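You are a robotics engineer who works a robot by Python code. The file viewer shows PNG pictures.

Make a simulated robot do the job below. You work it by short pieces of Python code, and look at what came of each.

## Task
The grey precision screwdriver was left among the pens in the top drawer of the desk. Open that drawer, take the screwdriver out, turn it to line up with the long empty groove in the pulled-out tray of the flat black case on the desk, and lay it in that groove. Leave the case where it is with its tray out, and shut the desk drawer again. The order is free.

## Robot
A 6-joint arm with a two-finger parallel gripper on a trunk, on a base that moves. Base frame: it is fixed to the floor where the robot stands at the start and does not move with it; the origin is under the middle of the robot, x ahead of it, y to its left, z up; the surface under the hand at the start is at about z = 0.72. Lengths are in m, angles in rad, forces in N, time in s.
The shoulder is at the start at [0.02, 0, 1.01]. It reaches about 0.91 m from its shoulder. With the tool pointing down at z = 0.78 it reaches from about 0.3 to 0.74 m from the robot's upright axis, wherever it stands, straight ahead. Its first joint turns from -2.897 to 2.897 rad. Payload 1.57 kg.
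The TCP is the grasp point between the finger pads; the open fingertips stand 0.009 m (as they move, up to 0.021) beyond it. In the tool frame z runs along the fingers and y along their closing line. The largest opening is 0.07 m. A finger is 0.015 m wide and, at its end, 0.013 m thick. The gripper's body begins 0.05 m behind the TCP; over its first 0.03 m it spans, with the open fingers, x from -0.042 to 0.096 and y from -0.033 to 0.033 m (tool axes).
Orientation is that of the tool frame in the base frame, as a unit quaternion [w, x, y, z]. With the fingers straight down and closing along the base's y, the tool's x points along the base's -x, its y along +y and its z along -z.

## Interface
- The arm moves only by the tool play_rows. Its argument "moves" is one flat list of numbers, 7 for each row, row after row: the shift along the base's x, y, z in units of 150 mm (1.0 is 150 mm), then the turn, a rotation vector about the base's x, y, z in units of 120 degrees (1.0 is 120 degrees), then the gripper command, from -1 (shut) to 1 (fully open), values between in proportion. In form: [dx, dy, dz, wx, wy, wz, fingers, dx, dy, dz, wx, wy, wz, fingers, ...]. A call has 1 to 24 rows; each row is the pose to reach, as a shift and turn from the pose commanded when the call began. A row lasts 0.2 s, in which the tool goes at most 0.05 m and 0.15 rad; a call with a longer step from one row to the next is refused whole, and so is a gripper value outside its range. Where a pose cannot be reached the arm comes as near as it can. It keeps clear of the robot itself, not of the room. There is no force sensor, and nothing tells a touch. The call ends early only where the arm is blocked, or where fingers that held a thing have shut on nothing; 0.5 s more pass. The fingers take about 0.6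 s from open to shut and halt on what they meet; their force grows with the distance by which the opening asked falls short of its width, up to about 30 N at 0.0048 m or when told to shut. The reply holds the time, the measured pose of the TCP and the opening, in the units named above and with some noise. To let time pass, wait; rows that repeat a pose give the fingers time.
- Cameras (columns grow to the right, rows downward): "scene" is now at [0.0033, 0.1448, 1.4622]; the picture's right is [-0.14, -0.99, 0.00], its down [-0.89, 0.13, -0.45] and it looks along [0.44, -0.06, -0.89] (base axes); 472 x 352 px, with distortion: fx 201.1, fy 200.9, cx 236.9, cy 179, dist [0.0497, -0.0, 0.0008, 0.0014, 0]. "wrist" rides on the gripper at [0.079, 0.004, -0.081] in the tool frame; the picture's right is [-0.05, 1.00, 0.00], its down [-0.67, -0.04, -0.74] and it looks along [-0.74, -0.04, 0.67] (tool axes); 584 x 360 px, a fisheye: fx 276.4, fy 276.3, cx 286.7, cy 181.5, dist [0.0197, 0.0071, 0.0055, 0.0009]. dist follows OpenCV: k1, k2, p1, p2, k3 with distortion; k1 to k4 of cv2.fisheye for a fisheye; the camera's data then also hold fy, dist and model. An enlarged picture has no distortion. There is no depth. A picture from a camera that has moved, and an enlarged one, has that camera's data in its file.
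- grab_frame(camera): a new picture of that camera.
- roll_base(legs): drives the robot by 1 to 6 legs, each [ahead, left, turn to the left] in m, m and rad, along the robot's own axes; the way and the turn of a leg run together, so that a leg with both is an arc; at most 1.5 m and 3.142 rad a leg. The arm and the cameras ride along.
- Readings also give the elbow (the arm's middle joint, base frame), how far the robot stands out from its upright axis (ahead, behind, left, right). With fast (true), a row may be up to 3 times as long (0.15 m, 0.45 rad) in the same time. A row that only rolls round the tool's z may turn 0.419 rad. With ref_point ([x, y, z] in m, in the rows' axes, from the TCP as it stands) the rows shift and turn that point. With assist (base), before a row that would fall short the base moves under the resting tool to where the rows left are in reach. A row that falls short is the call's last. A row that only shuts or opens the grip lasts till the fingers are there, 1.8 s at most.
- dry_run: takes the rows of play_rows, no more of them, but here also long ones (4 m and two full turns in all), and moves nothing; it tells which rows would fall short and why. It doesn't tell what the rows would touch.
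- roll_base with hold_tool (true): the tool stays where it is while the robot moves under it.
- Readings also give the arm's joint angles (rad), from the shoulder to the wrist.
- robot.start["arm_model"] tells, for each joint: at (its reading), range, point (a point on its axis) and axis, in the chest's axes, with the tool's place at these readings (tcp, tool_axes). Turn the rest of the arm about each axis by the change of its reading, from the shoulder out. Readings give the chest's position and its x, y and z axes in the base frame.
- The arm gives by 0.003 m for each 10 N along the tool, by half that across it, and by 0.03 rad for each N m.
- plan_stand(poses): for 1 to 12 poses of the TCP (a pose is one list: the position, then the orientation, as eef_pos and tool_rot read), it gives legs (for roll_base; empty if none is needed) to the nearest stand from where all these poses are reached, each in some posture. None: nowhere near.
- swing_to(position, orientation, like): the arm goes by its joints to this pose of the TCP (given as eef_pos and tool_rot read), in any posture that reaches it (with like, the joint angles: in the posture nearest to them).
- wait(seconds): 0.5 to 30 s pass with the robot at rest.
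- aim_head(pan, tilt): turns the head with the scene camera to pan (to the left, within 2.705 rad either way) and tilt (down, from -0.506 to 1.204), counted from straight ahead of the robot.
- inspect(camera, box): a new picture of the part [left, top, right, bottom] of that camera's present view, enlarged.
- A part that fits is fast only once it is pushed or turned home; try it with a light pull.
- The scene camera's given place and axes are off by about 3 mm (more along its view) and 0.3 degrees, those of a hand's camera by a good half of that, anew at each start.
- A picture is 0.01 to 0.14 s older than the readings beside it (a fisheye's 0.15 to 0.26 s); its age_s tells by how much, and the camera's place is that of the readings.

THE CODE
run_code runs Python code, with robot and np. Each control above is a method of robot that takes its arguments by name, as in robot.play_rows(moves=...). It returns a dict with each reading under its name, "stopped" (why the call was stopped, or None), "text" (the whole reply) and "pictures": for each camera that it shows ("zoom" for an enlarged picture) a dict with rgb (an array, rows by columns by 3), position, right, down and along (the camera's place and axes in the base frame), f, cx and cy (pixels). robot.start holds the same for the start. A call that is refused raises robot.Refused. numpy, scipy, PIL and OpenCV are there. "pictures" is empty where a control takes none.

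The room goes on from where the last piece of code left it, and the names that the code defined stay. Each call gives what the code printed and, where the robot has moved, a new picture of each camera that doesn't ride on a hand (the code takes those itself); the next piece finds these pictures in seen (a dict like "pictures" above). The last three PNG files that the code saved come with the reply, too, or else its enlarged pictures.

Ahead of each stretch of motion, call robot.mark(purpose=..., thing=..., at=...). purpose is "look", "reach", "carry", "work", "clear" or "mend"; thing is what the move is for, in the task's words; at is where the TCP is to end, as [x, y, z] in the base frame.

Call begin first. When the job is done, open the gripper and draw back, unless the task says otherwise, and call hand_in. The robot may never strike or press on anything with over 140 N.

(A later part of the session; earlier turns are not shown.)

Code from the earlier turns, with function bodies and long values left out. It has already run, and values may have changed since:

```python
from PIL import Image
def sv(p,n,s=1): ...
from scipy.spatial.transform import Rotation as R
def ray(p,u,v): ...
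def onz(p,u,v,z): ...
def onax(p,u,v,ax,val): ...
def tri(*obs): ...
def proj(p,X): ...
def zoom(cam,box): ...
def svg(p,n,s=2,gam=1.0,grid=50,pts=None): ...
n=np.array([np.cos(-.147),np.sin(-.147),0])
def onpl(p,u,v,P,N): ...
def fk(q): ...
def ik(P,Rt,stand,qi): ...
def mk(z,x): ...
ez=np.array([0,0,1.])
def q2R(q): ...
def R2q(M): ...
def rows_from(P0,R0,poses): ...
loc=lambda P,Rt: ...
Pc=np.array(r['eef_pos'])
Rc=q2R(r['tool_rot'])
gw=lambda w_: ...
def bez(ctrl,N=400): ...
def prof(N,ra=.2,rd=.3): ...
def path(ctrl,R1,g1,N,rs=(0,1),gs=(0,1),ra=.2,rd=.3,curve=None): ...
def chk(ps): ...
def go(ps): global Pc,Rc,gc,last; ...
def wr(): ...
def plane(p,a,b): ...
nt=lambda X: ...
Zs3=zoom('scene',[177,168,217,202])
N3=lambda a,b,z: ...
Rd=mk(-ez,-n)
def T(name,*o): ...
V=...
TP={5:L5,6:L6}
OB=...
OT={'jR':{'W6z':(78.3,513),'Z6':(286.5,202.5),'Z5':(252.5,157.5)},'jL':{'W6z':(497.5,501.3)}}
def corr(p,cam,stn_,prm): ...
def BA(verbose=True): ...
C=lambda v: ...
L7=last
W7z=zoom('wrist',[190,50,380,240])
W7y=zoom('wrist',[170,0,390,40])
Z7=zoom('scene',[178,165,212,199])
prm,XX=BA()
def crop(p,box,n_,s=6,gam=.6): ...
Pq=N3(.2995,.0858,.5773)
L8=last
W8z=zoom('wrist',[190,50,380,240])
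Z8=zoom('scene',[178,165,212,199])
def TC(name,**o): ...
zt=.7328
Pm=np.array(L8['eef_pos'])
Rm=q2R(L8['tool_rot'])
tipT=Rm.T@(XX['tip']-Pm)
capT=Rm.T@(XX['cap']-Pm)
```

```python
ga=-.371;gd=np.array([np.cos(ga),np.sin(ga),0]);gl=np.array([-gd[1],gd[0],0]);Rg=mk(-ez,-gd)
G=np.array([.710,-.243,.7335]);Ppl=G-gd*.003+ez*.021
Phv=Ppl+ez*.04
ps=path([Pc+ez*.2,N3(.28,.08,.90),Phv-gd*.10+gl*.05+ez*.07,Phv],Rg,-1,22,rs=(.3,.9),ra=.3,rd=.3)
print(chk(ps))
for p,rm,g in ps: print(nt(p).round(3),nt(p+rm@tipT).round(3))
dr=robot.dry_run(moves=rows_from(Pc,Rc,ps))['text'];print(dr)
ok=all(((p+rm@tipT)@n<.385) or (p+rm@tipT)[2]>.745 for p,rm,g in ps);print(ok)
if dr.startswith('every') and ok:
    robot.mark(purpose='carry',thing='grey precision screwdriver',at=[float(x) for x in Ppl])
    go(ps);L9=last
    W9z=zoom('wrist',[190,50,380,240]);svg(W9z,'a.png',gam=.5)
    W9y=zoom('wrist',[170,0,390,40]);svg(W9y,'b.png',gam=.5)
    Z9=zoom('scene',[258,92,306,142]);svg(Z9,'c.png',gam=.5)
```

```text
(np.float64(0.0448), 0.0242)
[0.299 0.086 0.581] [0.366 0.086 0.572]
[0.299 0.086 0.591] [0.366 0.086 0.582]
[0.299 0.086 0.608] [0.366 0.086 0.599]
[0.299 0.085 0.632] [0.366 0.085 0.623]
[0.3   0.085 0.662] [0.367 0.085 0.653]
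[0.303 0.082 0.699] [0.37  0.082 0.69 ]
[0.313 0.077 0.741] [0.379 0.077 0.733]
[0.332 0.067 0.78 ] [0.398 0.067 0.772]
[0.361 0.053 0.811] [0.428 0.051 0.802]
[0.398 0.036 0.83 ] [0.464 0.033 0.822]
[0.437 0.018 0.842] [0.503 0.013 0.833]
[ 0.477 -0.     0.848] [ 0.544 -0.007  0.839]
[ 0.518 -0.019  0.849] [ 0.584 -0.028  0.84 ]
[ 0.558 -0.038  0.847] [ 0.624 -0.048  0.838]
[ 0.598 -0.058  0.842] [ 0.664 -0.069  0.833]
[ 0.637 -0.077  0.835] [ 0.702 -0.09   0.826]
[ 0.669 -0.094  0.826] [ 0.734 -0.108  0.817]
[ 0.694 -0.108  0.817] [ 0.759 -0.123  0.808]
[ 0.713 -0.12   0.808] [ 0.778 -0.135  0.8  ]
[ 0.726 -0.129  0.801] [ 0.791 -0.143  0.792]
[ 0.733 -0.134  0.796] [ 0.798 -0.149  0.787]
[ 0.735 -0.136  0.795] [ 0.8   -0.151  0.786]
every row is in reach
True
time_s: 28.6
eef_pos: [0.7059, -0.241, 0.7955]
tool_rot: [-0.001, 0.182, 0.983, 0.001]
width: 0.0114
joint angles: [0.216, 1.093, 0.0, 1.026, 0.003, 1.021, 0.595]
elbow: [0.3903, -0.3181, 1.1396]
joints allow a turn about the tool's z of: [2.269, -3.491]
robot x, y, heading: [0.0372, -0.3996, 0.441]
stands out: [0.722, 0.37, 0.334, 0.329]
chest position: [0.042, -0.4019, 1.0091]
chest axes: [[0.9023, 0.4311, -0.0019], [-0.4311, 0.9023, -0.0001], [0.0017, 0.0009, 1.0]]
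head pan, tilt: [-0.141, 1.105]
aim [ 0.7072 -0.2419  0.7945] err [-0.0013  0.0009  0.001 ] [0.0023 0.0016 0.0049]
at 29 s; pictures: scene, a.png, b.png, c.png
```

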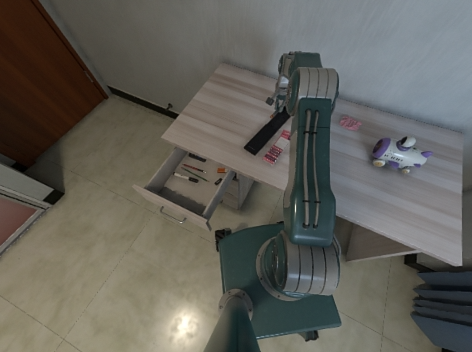

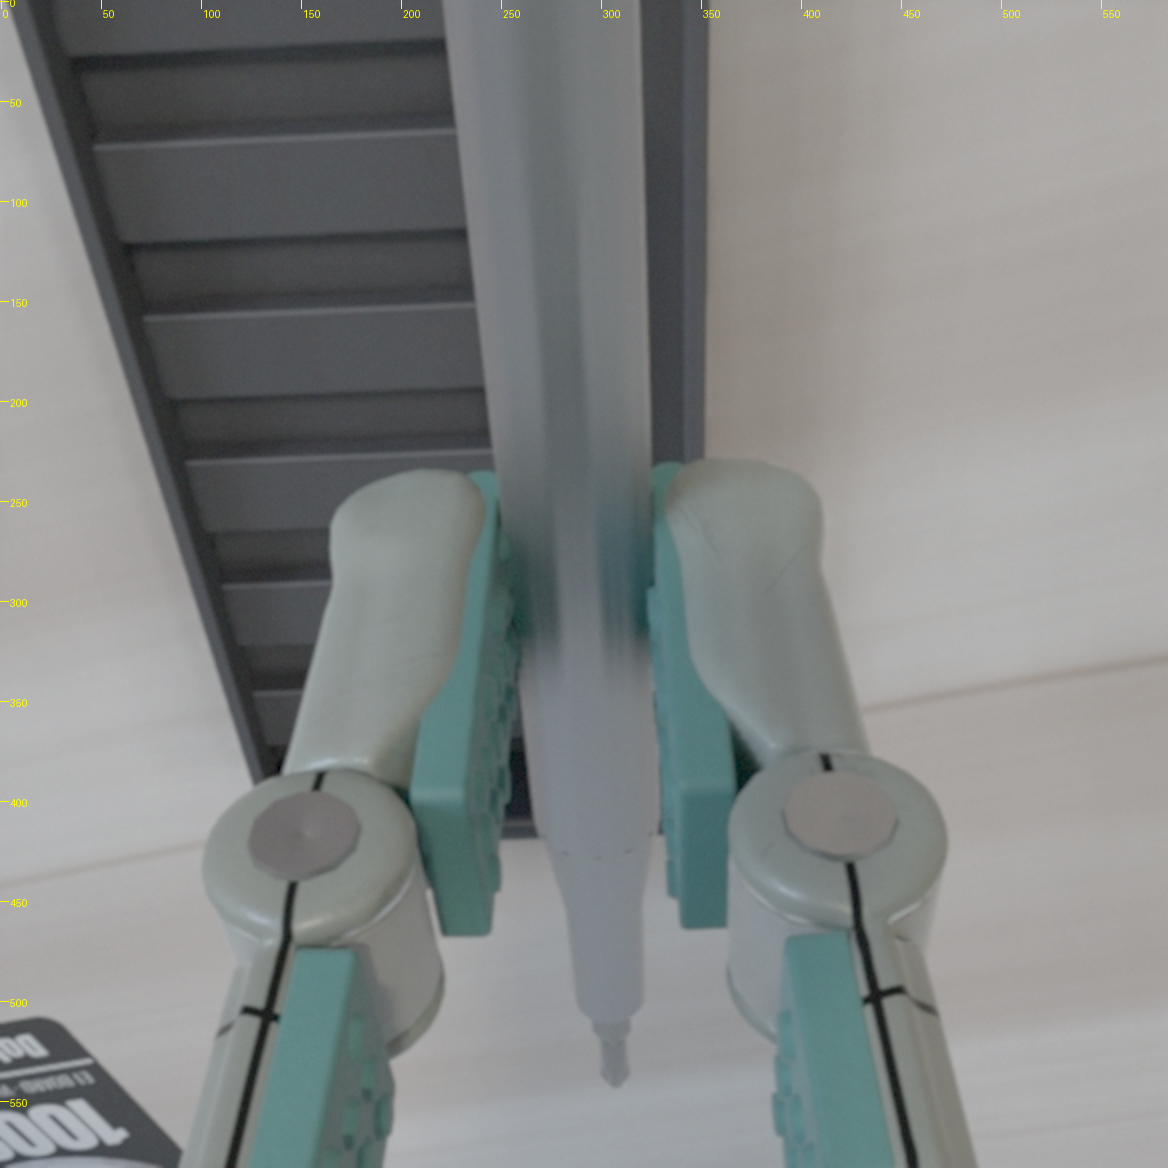

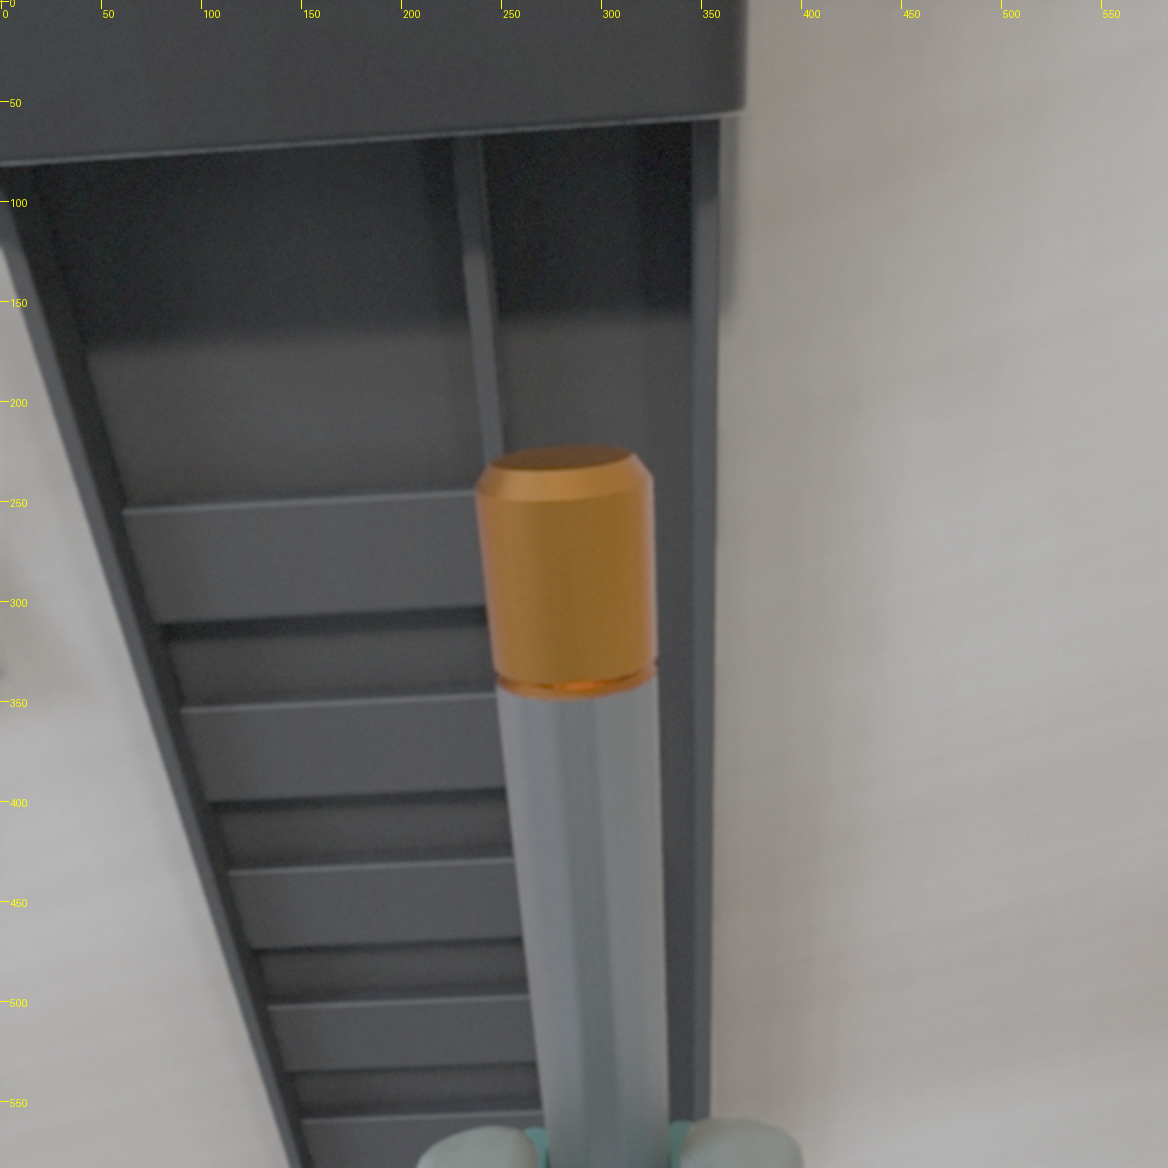

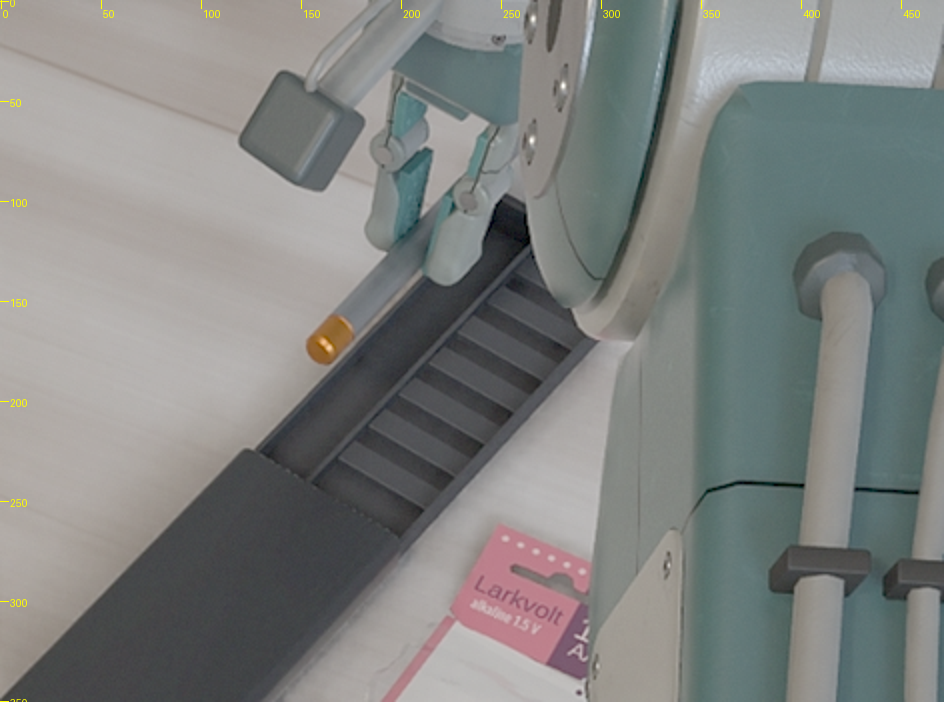

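```python
V.update({'W9z':(W9z,'w',9),'W9y':(W9y,'w',9),'Z9':(Z9,'s',9)});TP[9]=L9
gg=lambda X:np.array([(X-G)@gd,(X-G)@gl,X[2]])
for nm,v,uv,z in [('div in','W9y',(241,68),.7335),('div in','W9y',(251.5,222),.7335),('wall in','W9y',(346,62),.7335),('wall in','W9y',(346.5,555),.7335),('wall in','W9z',(342,225),.7335),('sleeve','W9y',(294,63),.74),('capwall in','W9z',(259,410),.74),('capwall out','W9z',(259,419),.74),('floor end','W9z',(258,370),.728)]:
    print(nm,gg(onz(C(v),*uv,z)))
X=TC('cap',W9y=(281,229),Z9=(160.5,174));print(gg(X))
X=TC('div at sleeve edge',W9y=(368,55),Z9=(122,224));print(gg(X))
X=TC('rib corner',W9y=(61,255),Z9=(212,254));print(gg(X))
X=TC('jR',W9z=(152,417),Z9=(235,99));Pm=np.array(L9['eef_pos']);Rm=q2R(L9['tool_rot']);print(Rm.T@(X-Pm))
X=TC('jL',W9z=(420,407.5),Z9=(192.5,76));print(Rm.T@(X-Pm))
print('cap',gg(onz(C('W9y'),281,229,Pm[2]-.016)),'tip',gg(onz(C('W9z'),307.5,544,Pm[2]-.009)),'tcp',gg(Pm))
W9s=zoom('wrist',[60,0,260,60]);svg(W9s,'a.png',gam=.6)
```

```text
div in [-0.0786 -0.009   0.7335]
div in [-0.0586 -0.0097  0.7335]
wall in [-0.0785  0.0083  0.7335]
wall in [0.017  0.0078 0.7335]
wall in [0.0173 0.008  0.7335]
sleeve [-0.0789 -0.0001  0.74  ]
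capwall in [ 0.071  -0.0151  0.74  ]
capwall out [ 0.0748 -0.0154  0.74  ]
floor end [ 0.0677 -0.0154  0.728 ]
cap [ 0.6476 -0.2213  0.7869] [0.0008, 0.0008]
[-0.066  -0.0024  0.7869]
div at sleeve edge [ 0.6403 -0.2042  0.7429] [0.0005, 0.0005]
[-0.0791  0.0109  0.7429]
rib corner [ 0.6411 -0.2671  0.7345] [0.0001, 0.0001]
[-0.0554 -0.0475  0.7345]
jR [ 0.6904 -0.2544  0.8185] [0.0013, 0.0013]
[ 0.0097 -0.018  -0.023 ]
jL [ 0.7025 -0.2247  0.8178] [0.0012, 0.0012]
[ 0.009   0.014  -0.0222]
cap [-0.0652 -0.002   0.7795] tip [ 0.0646 -0.0021  0.7865] tcp [-0.0045  0.0004  0.7955]
at 29 s; pictures: a.png
```

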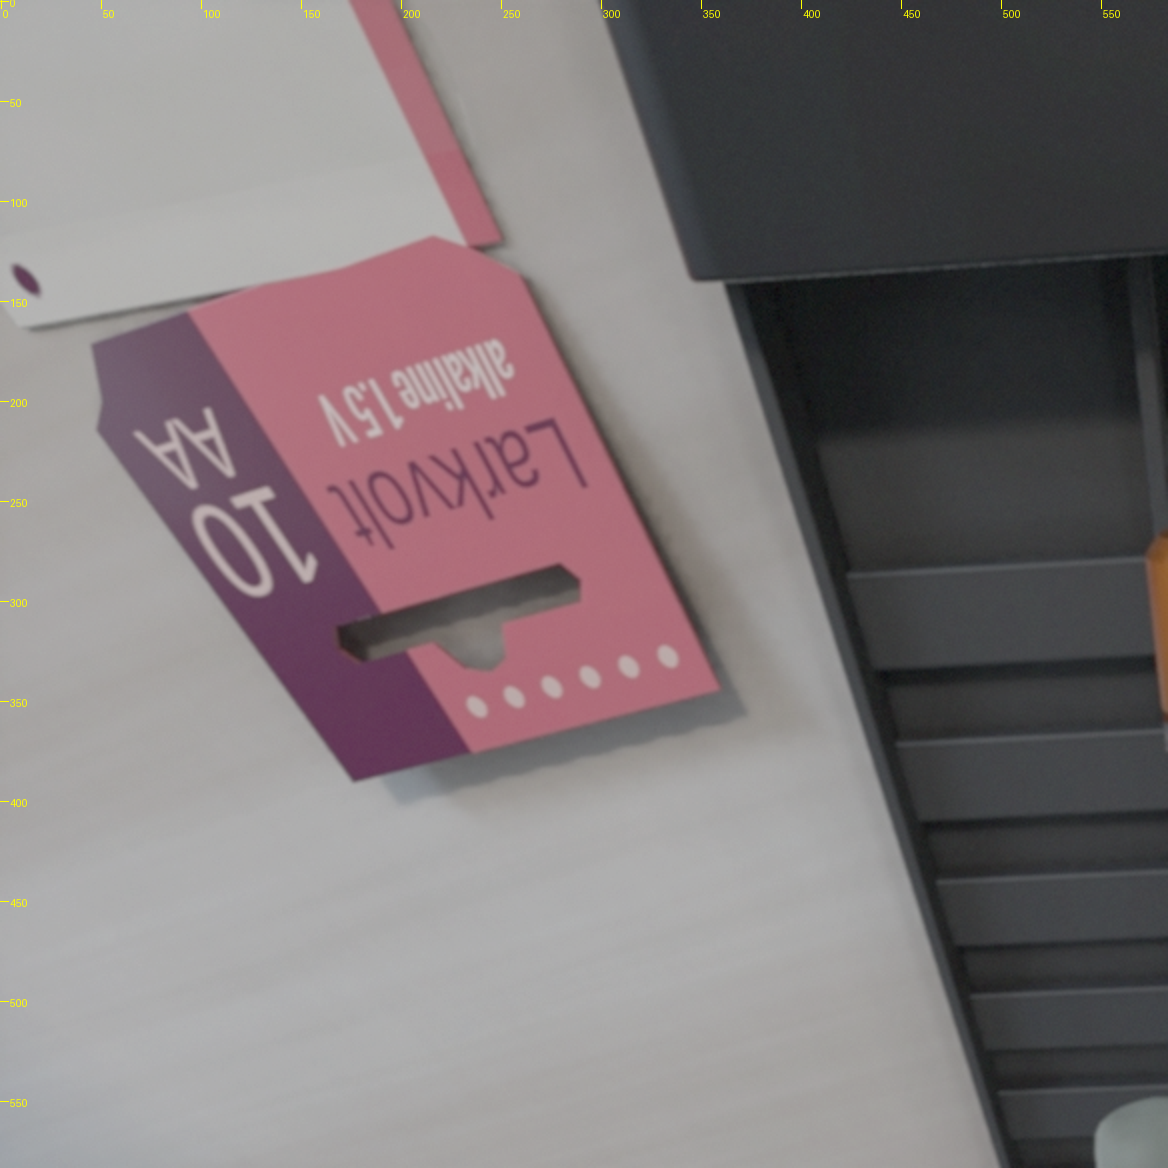

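```python
Ppl=Pc-gd*.0032+gl*.0013-ez*.0405
robot.mark(purpose='carry',thing='grey precision screwdriver',at=[float(x) for x in Ppl])
go(path([Pc-gd*.0032+gl*.0013-ez*.015,Ppl],Rg,-1,6,ra=.25,rd=.65));L10=last
W10z=zoom('wrist',[190,50,380,240]);svg(W10z,'a.png',gam=.5)
W10y=zoom('wrist',[170,0,390,40]);svg(W10y,'b.png',gam=.5)
Z10=zoom('scene',[263,98,297,132]);svg(Z10,'c.png',gam=.5)
W10s=zoom('wrist',[60,0,260,60])
V.update({'W10z':(W10z,'w',10),'W10y':(W10y,'w',10),'Z10':(Z10,'s',10)});TP[10]=L10
```

```text
time_s: 30.1
eef_pos: [0.7029, -0.2383, 0.7544]
tool_rot: [-0.001, 0.182, 0.983, 0.0]
width: 0.0114
joint angles: [0.211, 1.155, 0.0, 1.025, 0.003, 0.962, 0.6]
elbow: [0.394, -0.3126, 1.1215]
joints allow a turn about the tool's z of: [2.269, -3.491]
robot x, y, heading: [0.0371, -0.3996, 0.441]
stands out: [0.721, 0.37, 0.334, 0.329]
chest position: [0.042, -0.4019, 1.0091]
chest axes: [[0.9023, 0.4311, -0.002], [-0.4311, 0.9023, -0.0001], [0.0017, 0.0009, 1.0]]
head pan, tilt: [-0.141, 1.105]
aim [ 0.7047 -0.2395  0.754 ] err [-0.0018  0.0012  0.0004] [0.0004 0.002  0.0049]
at 30 s; pictures: scene, a.png, b.png, c.png
```

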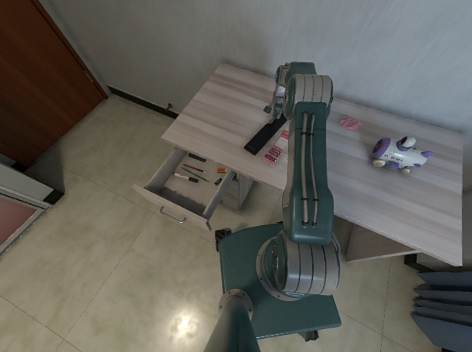

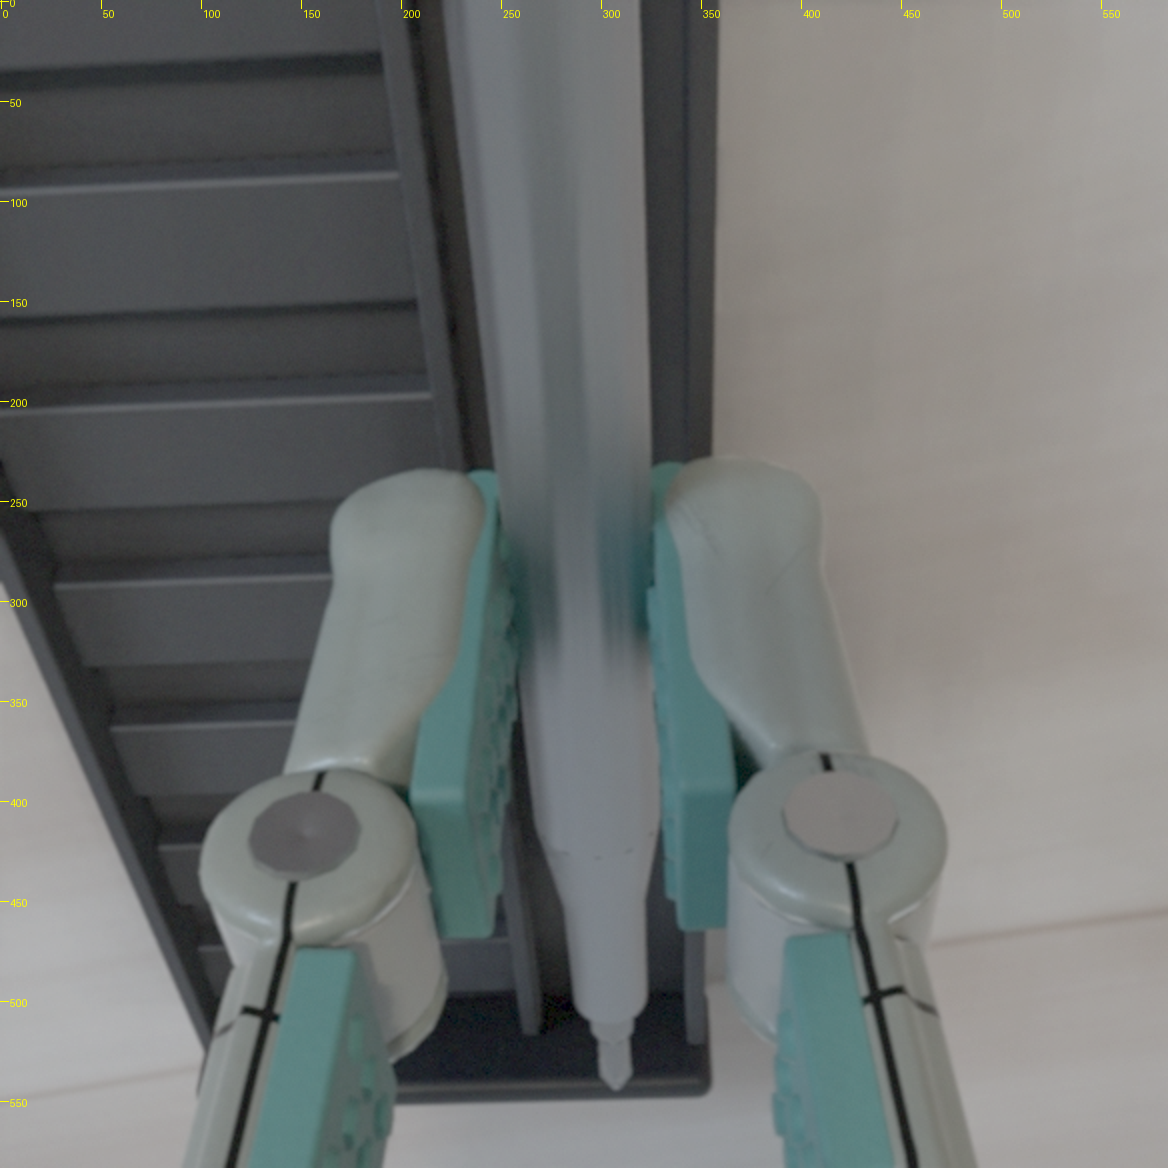

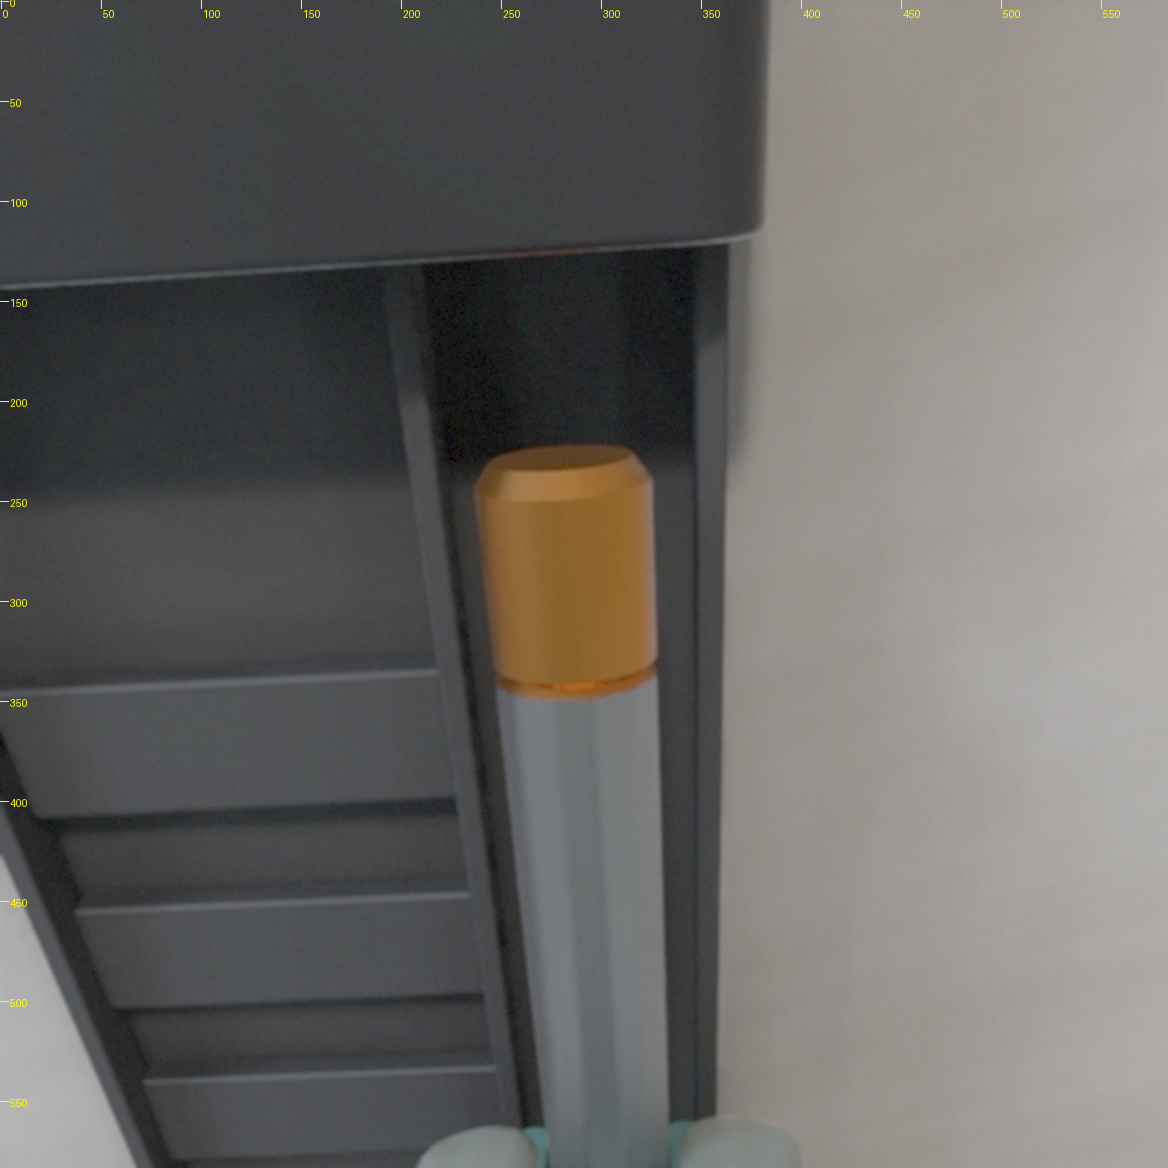

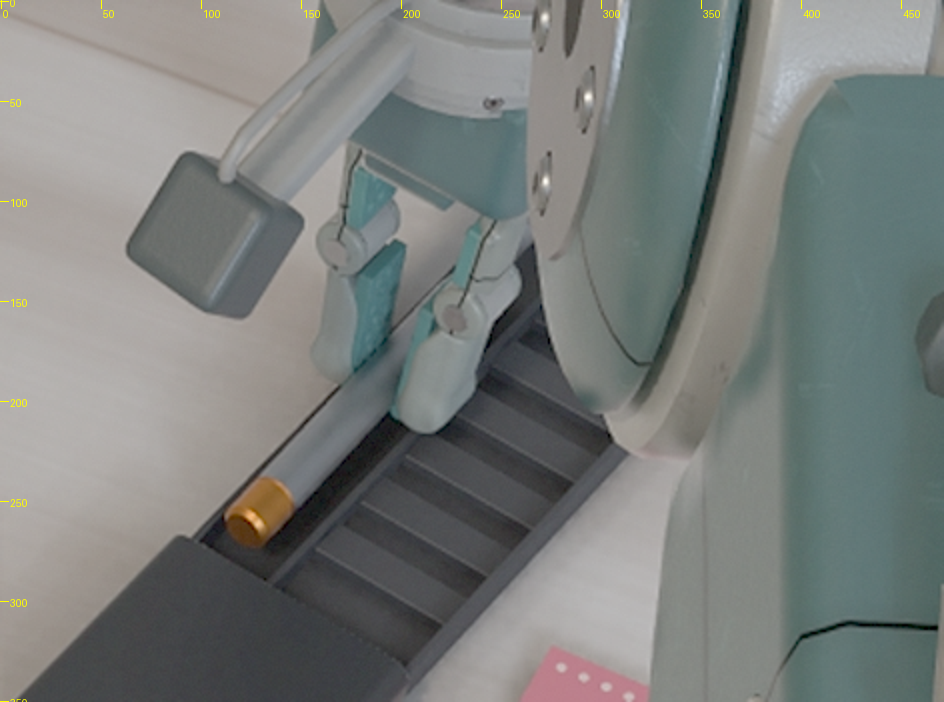

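```python
def ln(p1,p2,s):
    A=np.array([p1[0],p2[0],gd]);b=np.array([p1[1],p2[1],G@gd+s]);return gg(np.linalg.solve(A,b))
dvW=plane(C('W10y'),(201,135),(254,560));dvS=plane(C('Z10'),(134,290),(268,153))
wlW=plane(C('W10y'),(355,125),(352.5,555));wlS=plane(C('Z10'),(97,270),(168,197))
for s_ in(-.07,-.01,.04): print('div',ln(dvW,dvS,s_),'wall',ln(wlW,wlS,s_))
print(gg(TC('cap',W10y=(281,229),Z10=(122,264.5))))
print(gg(TC('padR',W10z=(247,237),Z10=(196,208))))
print(gg(TC('jR',W10z=(152,417),Z10=(227,159.5))))
print(gg(TC('jL',W10z=(420,407.5),Z10=(168.5,126))))
print(gg(TC('rib',W10y=(218,335),Z10=(158,274))))
print('far wall',gg(onz(C('W10z'),266,517,.735)),'tip',gg(onz(C('W10z'),308,545,.751)))
crop(Z10,(90,140,260,300),'a.png',gam=.5)
```

```text
div [-0.07   -0.01    0.7353] wall [-0.07    0.0089  0.7376]
div [-0.01   -0.011   0.7356] wall [-0.01    0.0087  0.7375]
div [ 0.04   -0.0117  0.7359] wall [0.04   0.0085 0.7375]
cap [ 0.6438 -0.2182  0.7459] [0.0007, 0.0007]
[-0.0707 -0.0009  0.7459]
padR [ 0.6895 -0.2425  0.7422] [0.0011, 0.0011]
[-0.0192 -0.007   0.7422]
jR [ 0.6864 -0.2512  0.7776] [0.0013, 0.0013]
[-0.019  -0.0162  0.7776]
jL [ 0.7011 -0.2221  0.7745] [0.0013, 0.0013]
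[-0.0159  0.0163  0.7745]
rib [ 0.6532 -0.2341  0.7347] [0.0011, 0.0011]
[-0.0562 -0.0123  0.7347]
far wall [ 0.0641 -0.0107  0.735 ] tip [ 0.0512 -0.0004  0.751 ]
at 30 s; pictures: a.png
```

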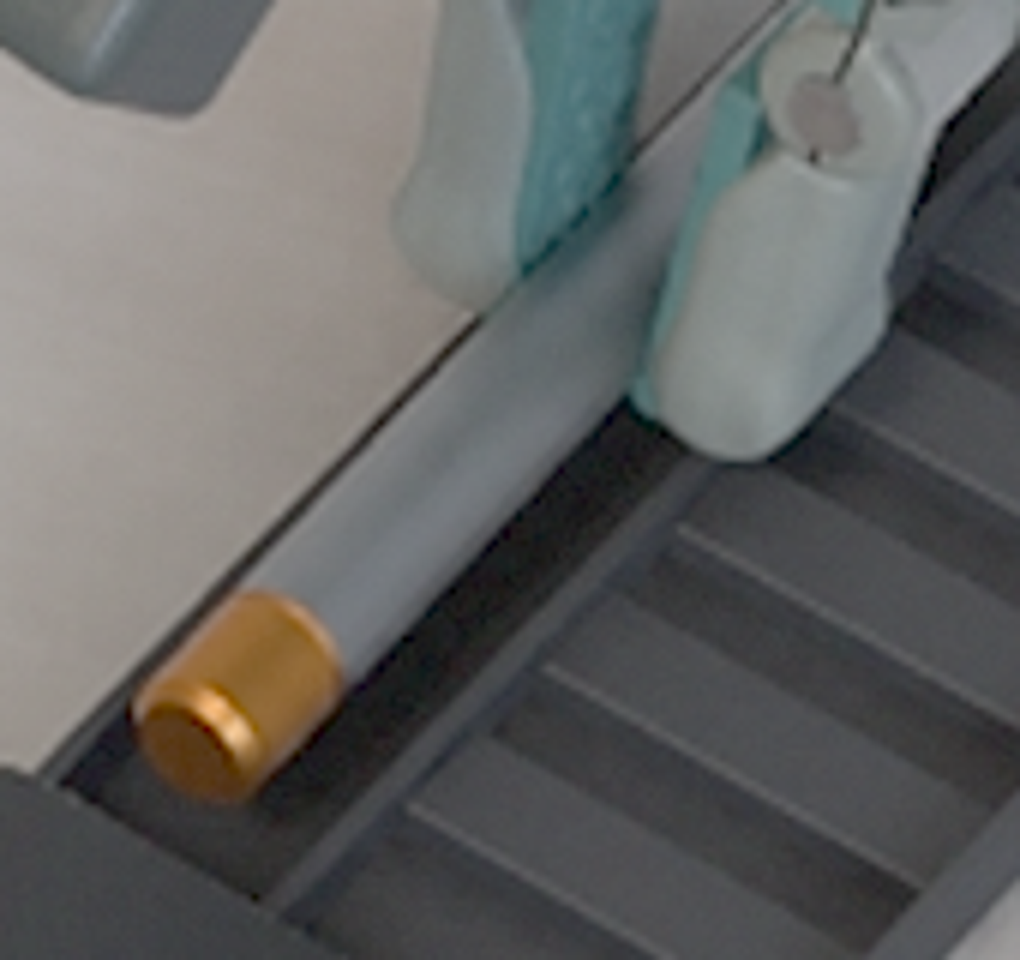

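```python
piv=Pc-ez*.013;ps=[]
for s_ in [.3,.7,.93,1]:
    Q=R.from_rotvec(-gl*np.radians(5.5)*s_).as_matrix()
    ps.append((piv+Q@(Pc-piv)+s_*(gd*.001-ez*.0035),Q@Rc,-1))
go(ps);L11=last
W11z=zoom('wrist',[190,70,380,260]);svg(W11z,'a.png',gam=.5)
W11y=zoom('wrist',[170,0,390,40]);svg(W11y,'b.png',gam=.5)
Z11=zoom('scene',[263,98,297,132]);svg(Z11,'c.png',gam=.5)
V.update({'W11z':(W11z,'w',11),'W11y':(W11y,'w',11),'Z11':(Z11,'s',11)})
```

```text
time_s: 31.2
eef_pos: [0.7028, -0.2397, 0.7511]
tool_rot: [0.046, 0.182, 0.982, -0.009]
width: 0.0114
joint angles: [0.195, 1.112, 0.0, 1.127, -0.072, 0.824, 0.663]
elbow: [0.3917, -0.3089, 1.1366]
joints allow a turn about the tool's z of: [2.269, -3.665]
robot x, y, heading: [0.0372, -0.3996, 0.441]
stands out: [0.708, 0.37, 0.334, 0.328]
chest position: [0.0419, -0.4018, 1.0091]
chest axes: [[0.9023, 0.4311, -0.0018], [-0.4311, 0.9023, -0.0002], [0.0016, 0.0009, 1.0]]
head pan, tilt: [-0.141, 1.105]
aim [ 0.7045 -0.2395  0.7504] err [-0.0017 -0.0002  0.0007] [-0.0001  0.0024  0.0044]
at 31 s; pictures: scene, a.png, b.png, c.png
```

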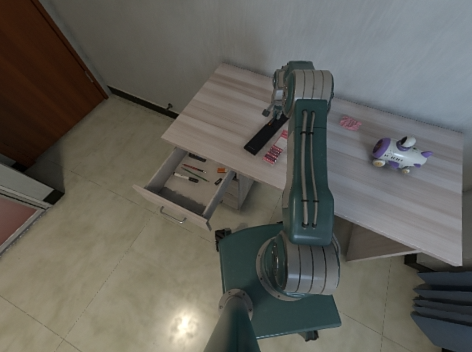

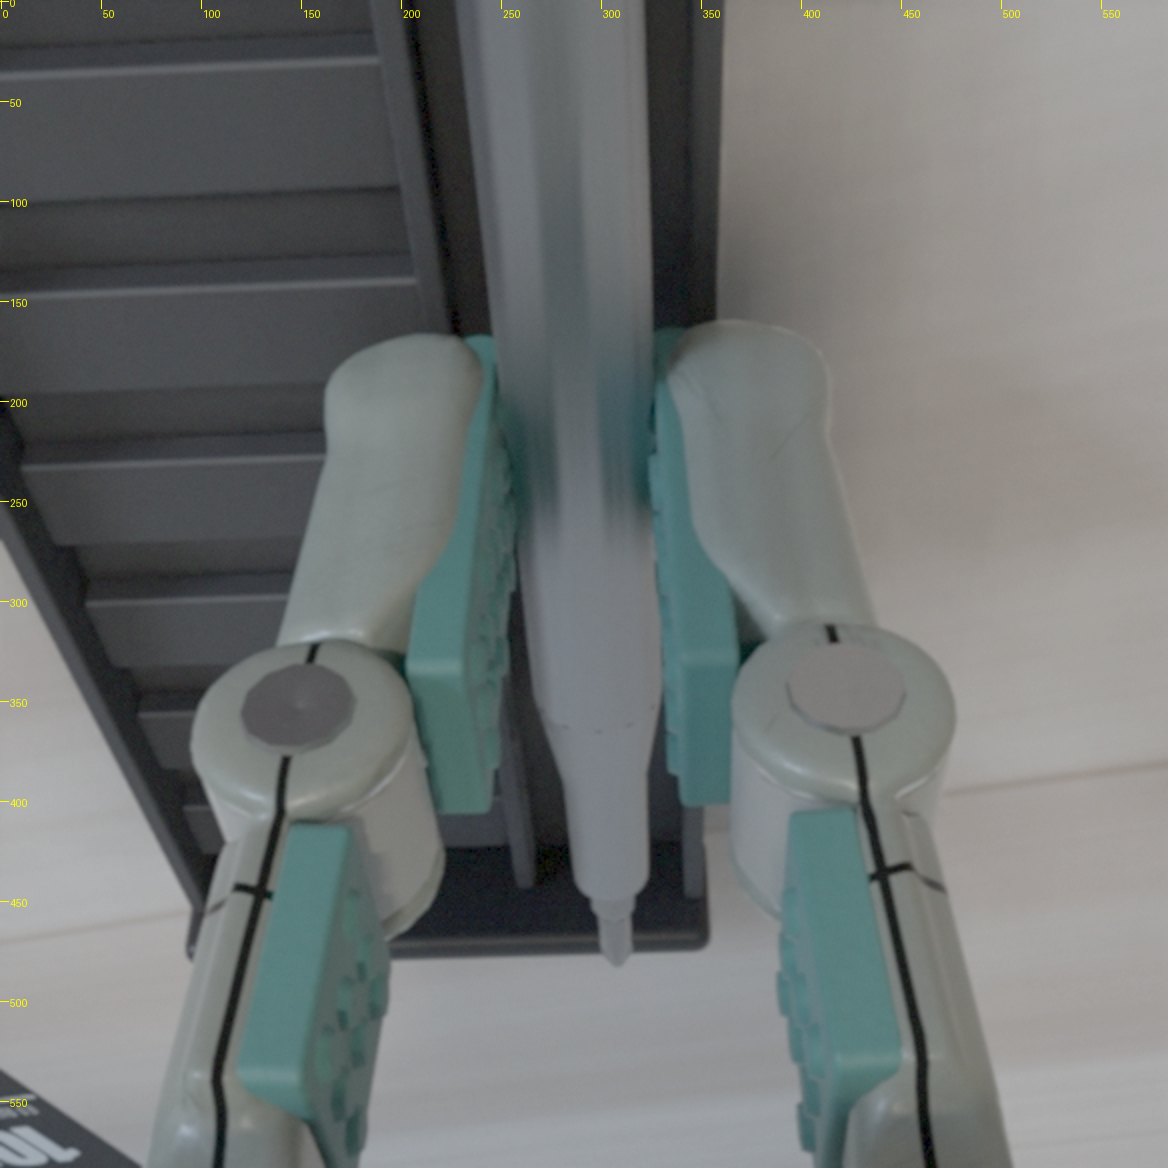

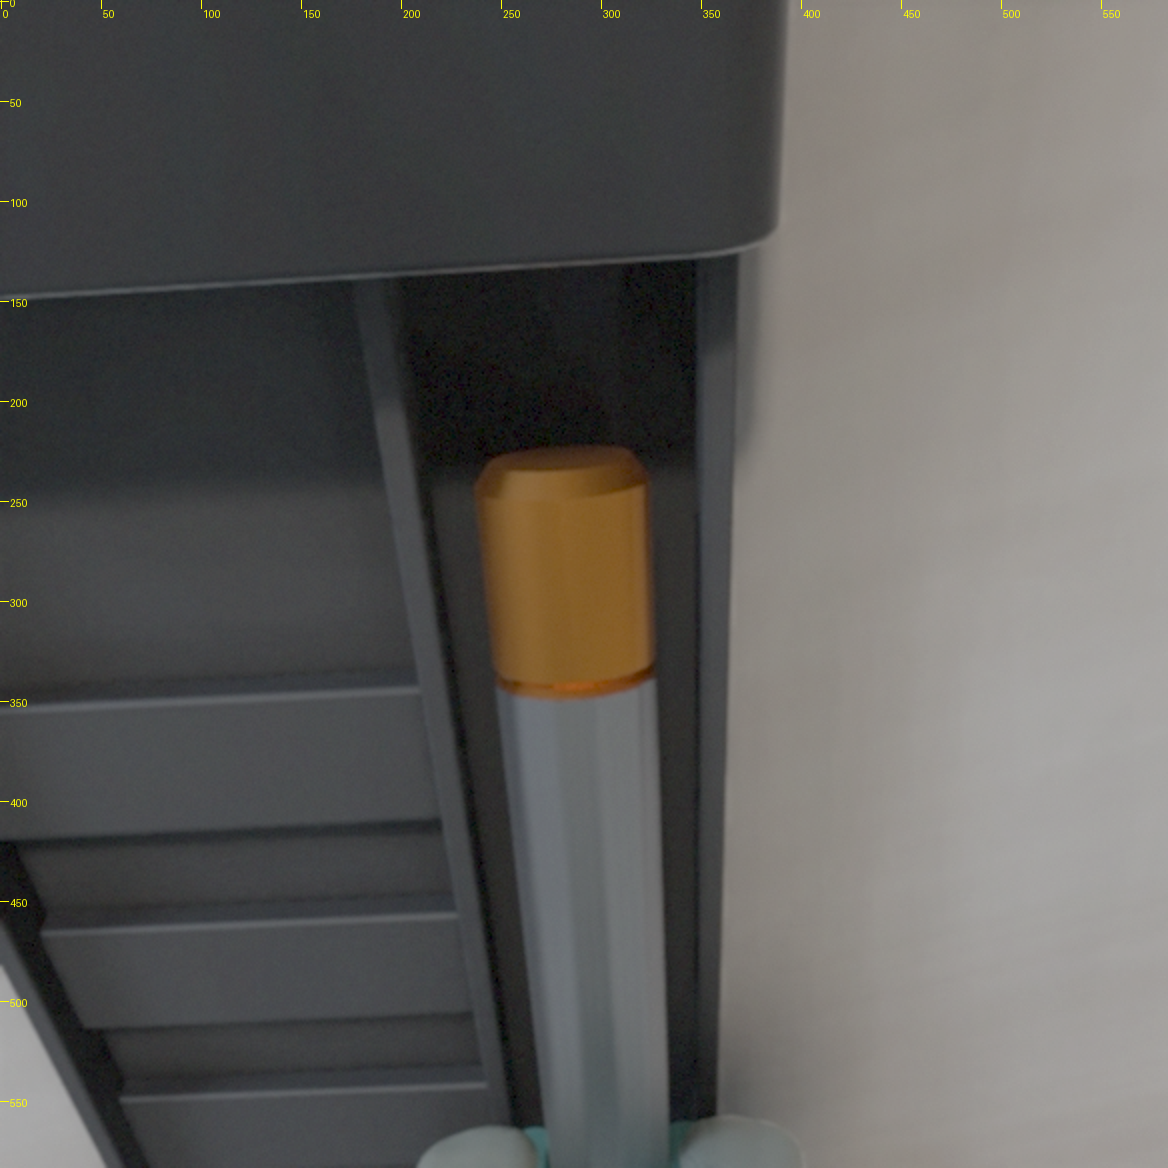

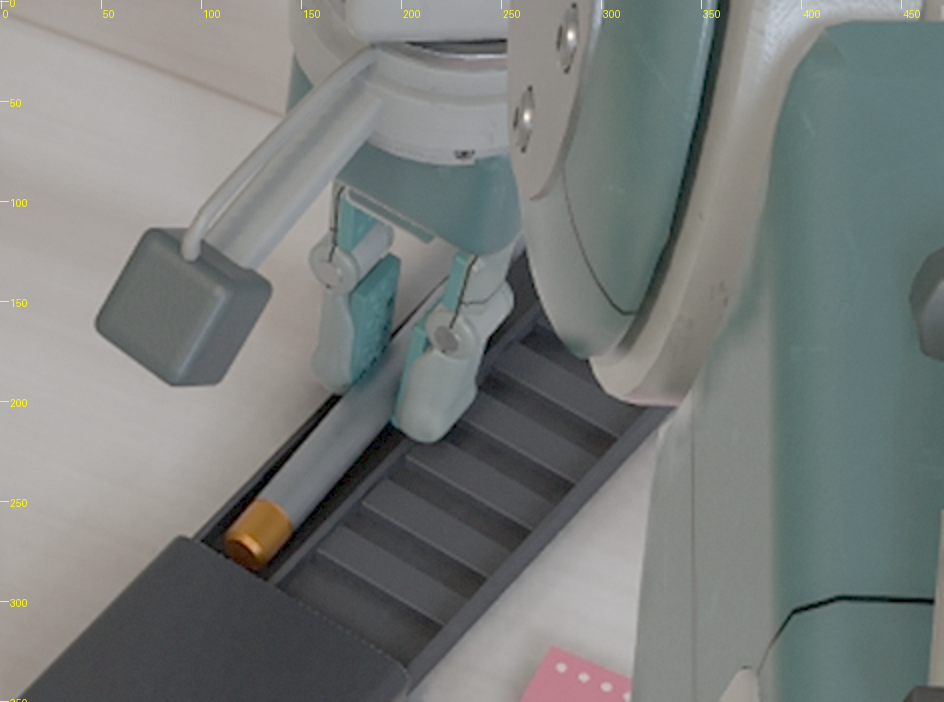

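```python
robot.mark(purpose='clear',thing='grey precision screwdriver',at=[float(x) for x in Pc+ez*.05])
go([(Pc,Rc,gw(.018))])
W12z=zoom('wrist',[190,50,380,240]);svg(W12z,'a.png',gam=.5)
W12y=zoom('wrist',[170,0,390,40]);svg(W12y,'b.png',gam=.5)
Z12=zoom('scene',[263,98,297,132]);svg(Z12,'c.png',gam=.5)
```

```text
time_s: 31.7
eef_pos: [0.7023, -0.2387, 0.7509]
tool_rot: [0.045, 0.183, 0.982, -0.008]
width: 0.0177
joint angles: [0.195, 1.114, 0.0, 1.126, -0.072, 0.826, 0.663]
elbow: [0.3917, -0.3089, 1.1366]
joints allow a turn about the tool's z of: [2.269, -3.665]
robot x, y, heading: [0.0371, -0.3996, 0.441]
stands out: [0.707, 0.37, 0.334, 0.328]
chest position: [0.0419, -0.4019, 1.0091]
chest axes: [[0.9023, 0.4311, -0.0019], [-0.4311, 0.9023, -0.0002], [0.0016, 0.0009, 1.0]]
head pan, tilt: [-0.141, 1.105]
aim [ 0.7045 -0.2395  0.7504] err [-0.0022  0.0008  0.0005] [0.0024 0.004  0.0026]
at 32 s; pictures: scene, a.png, b.png, c.png
```

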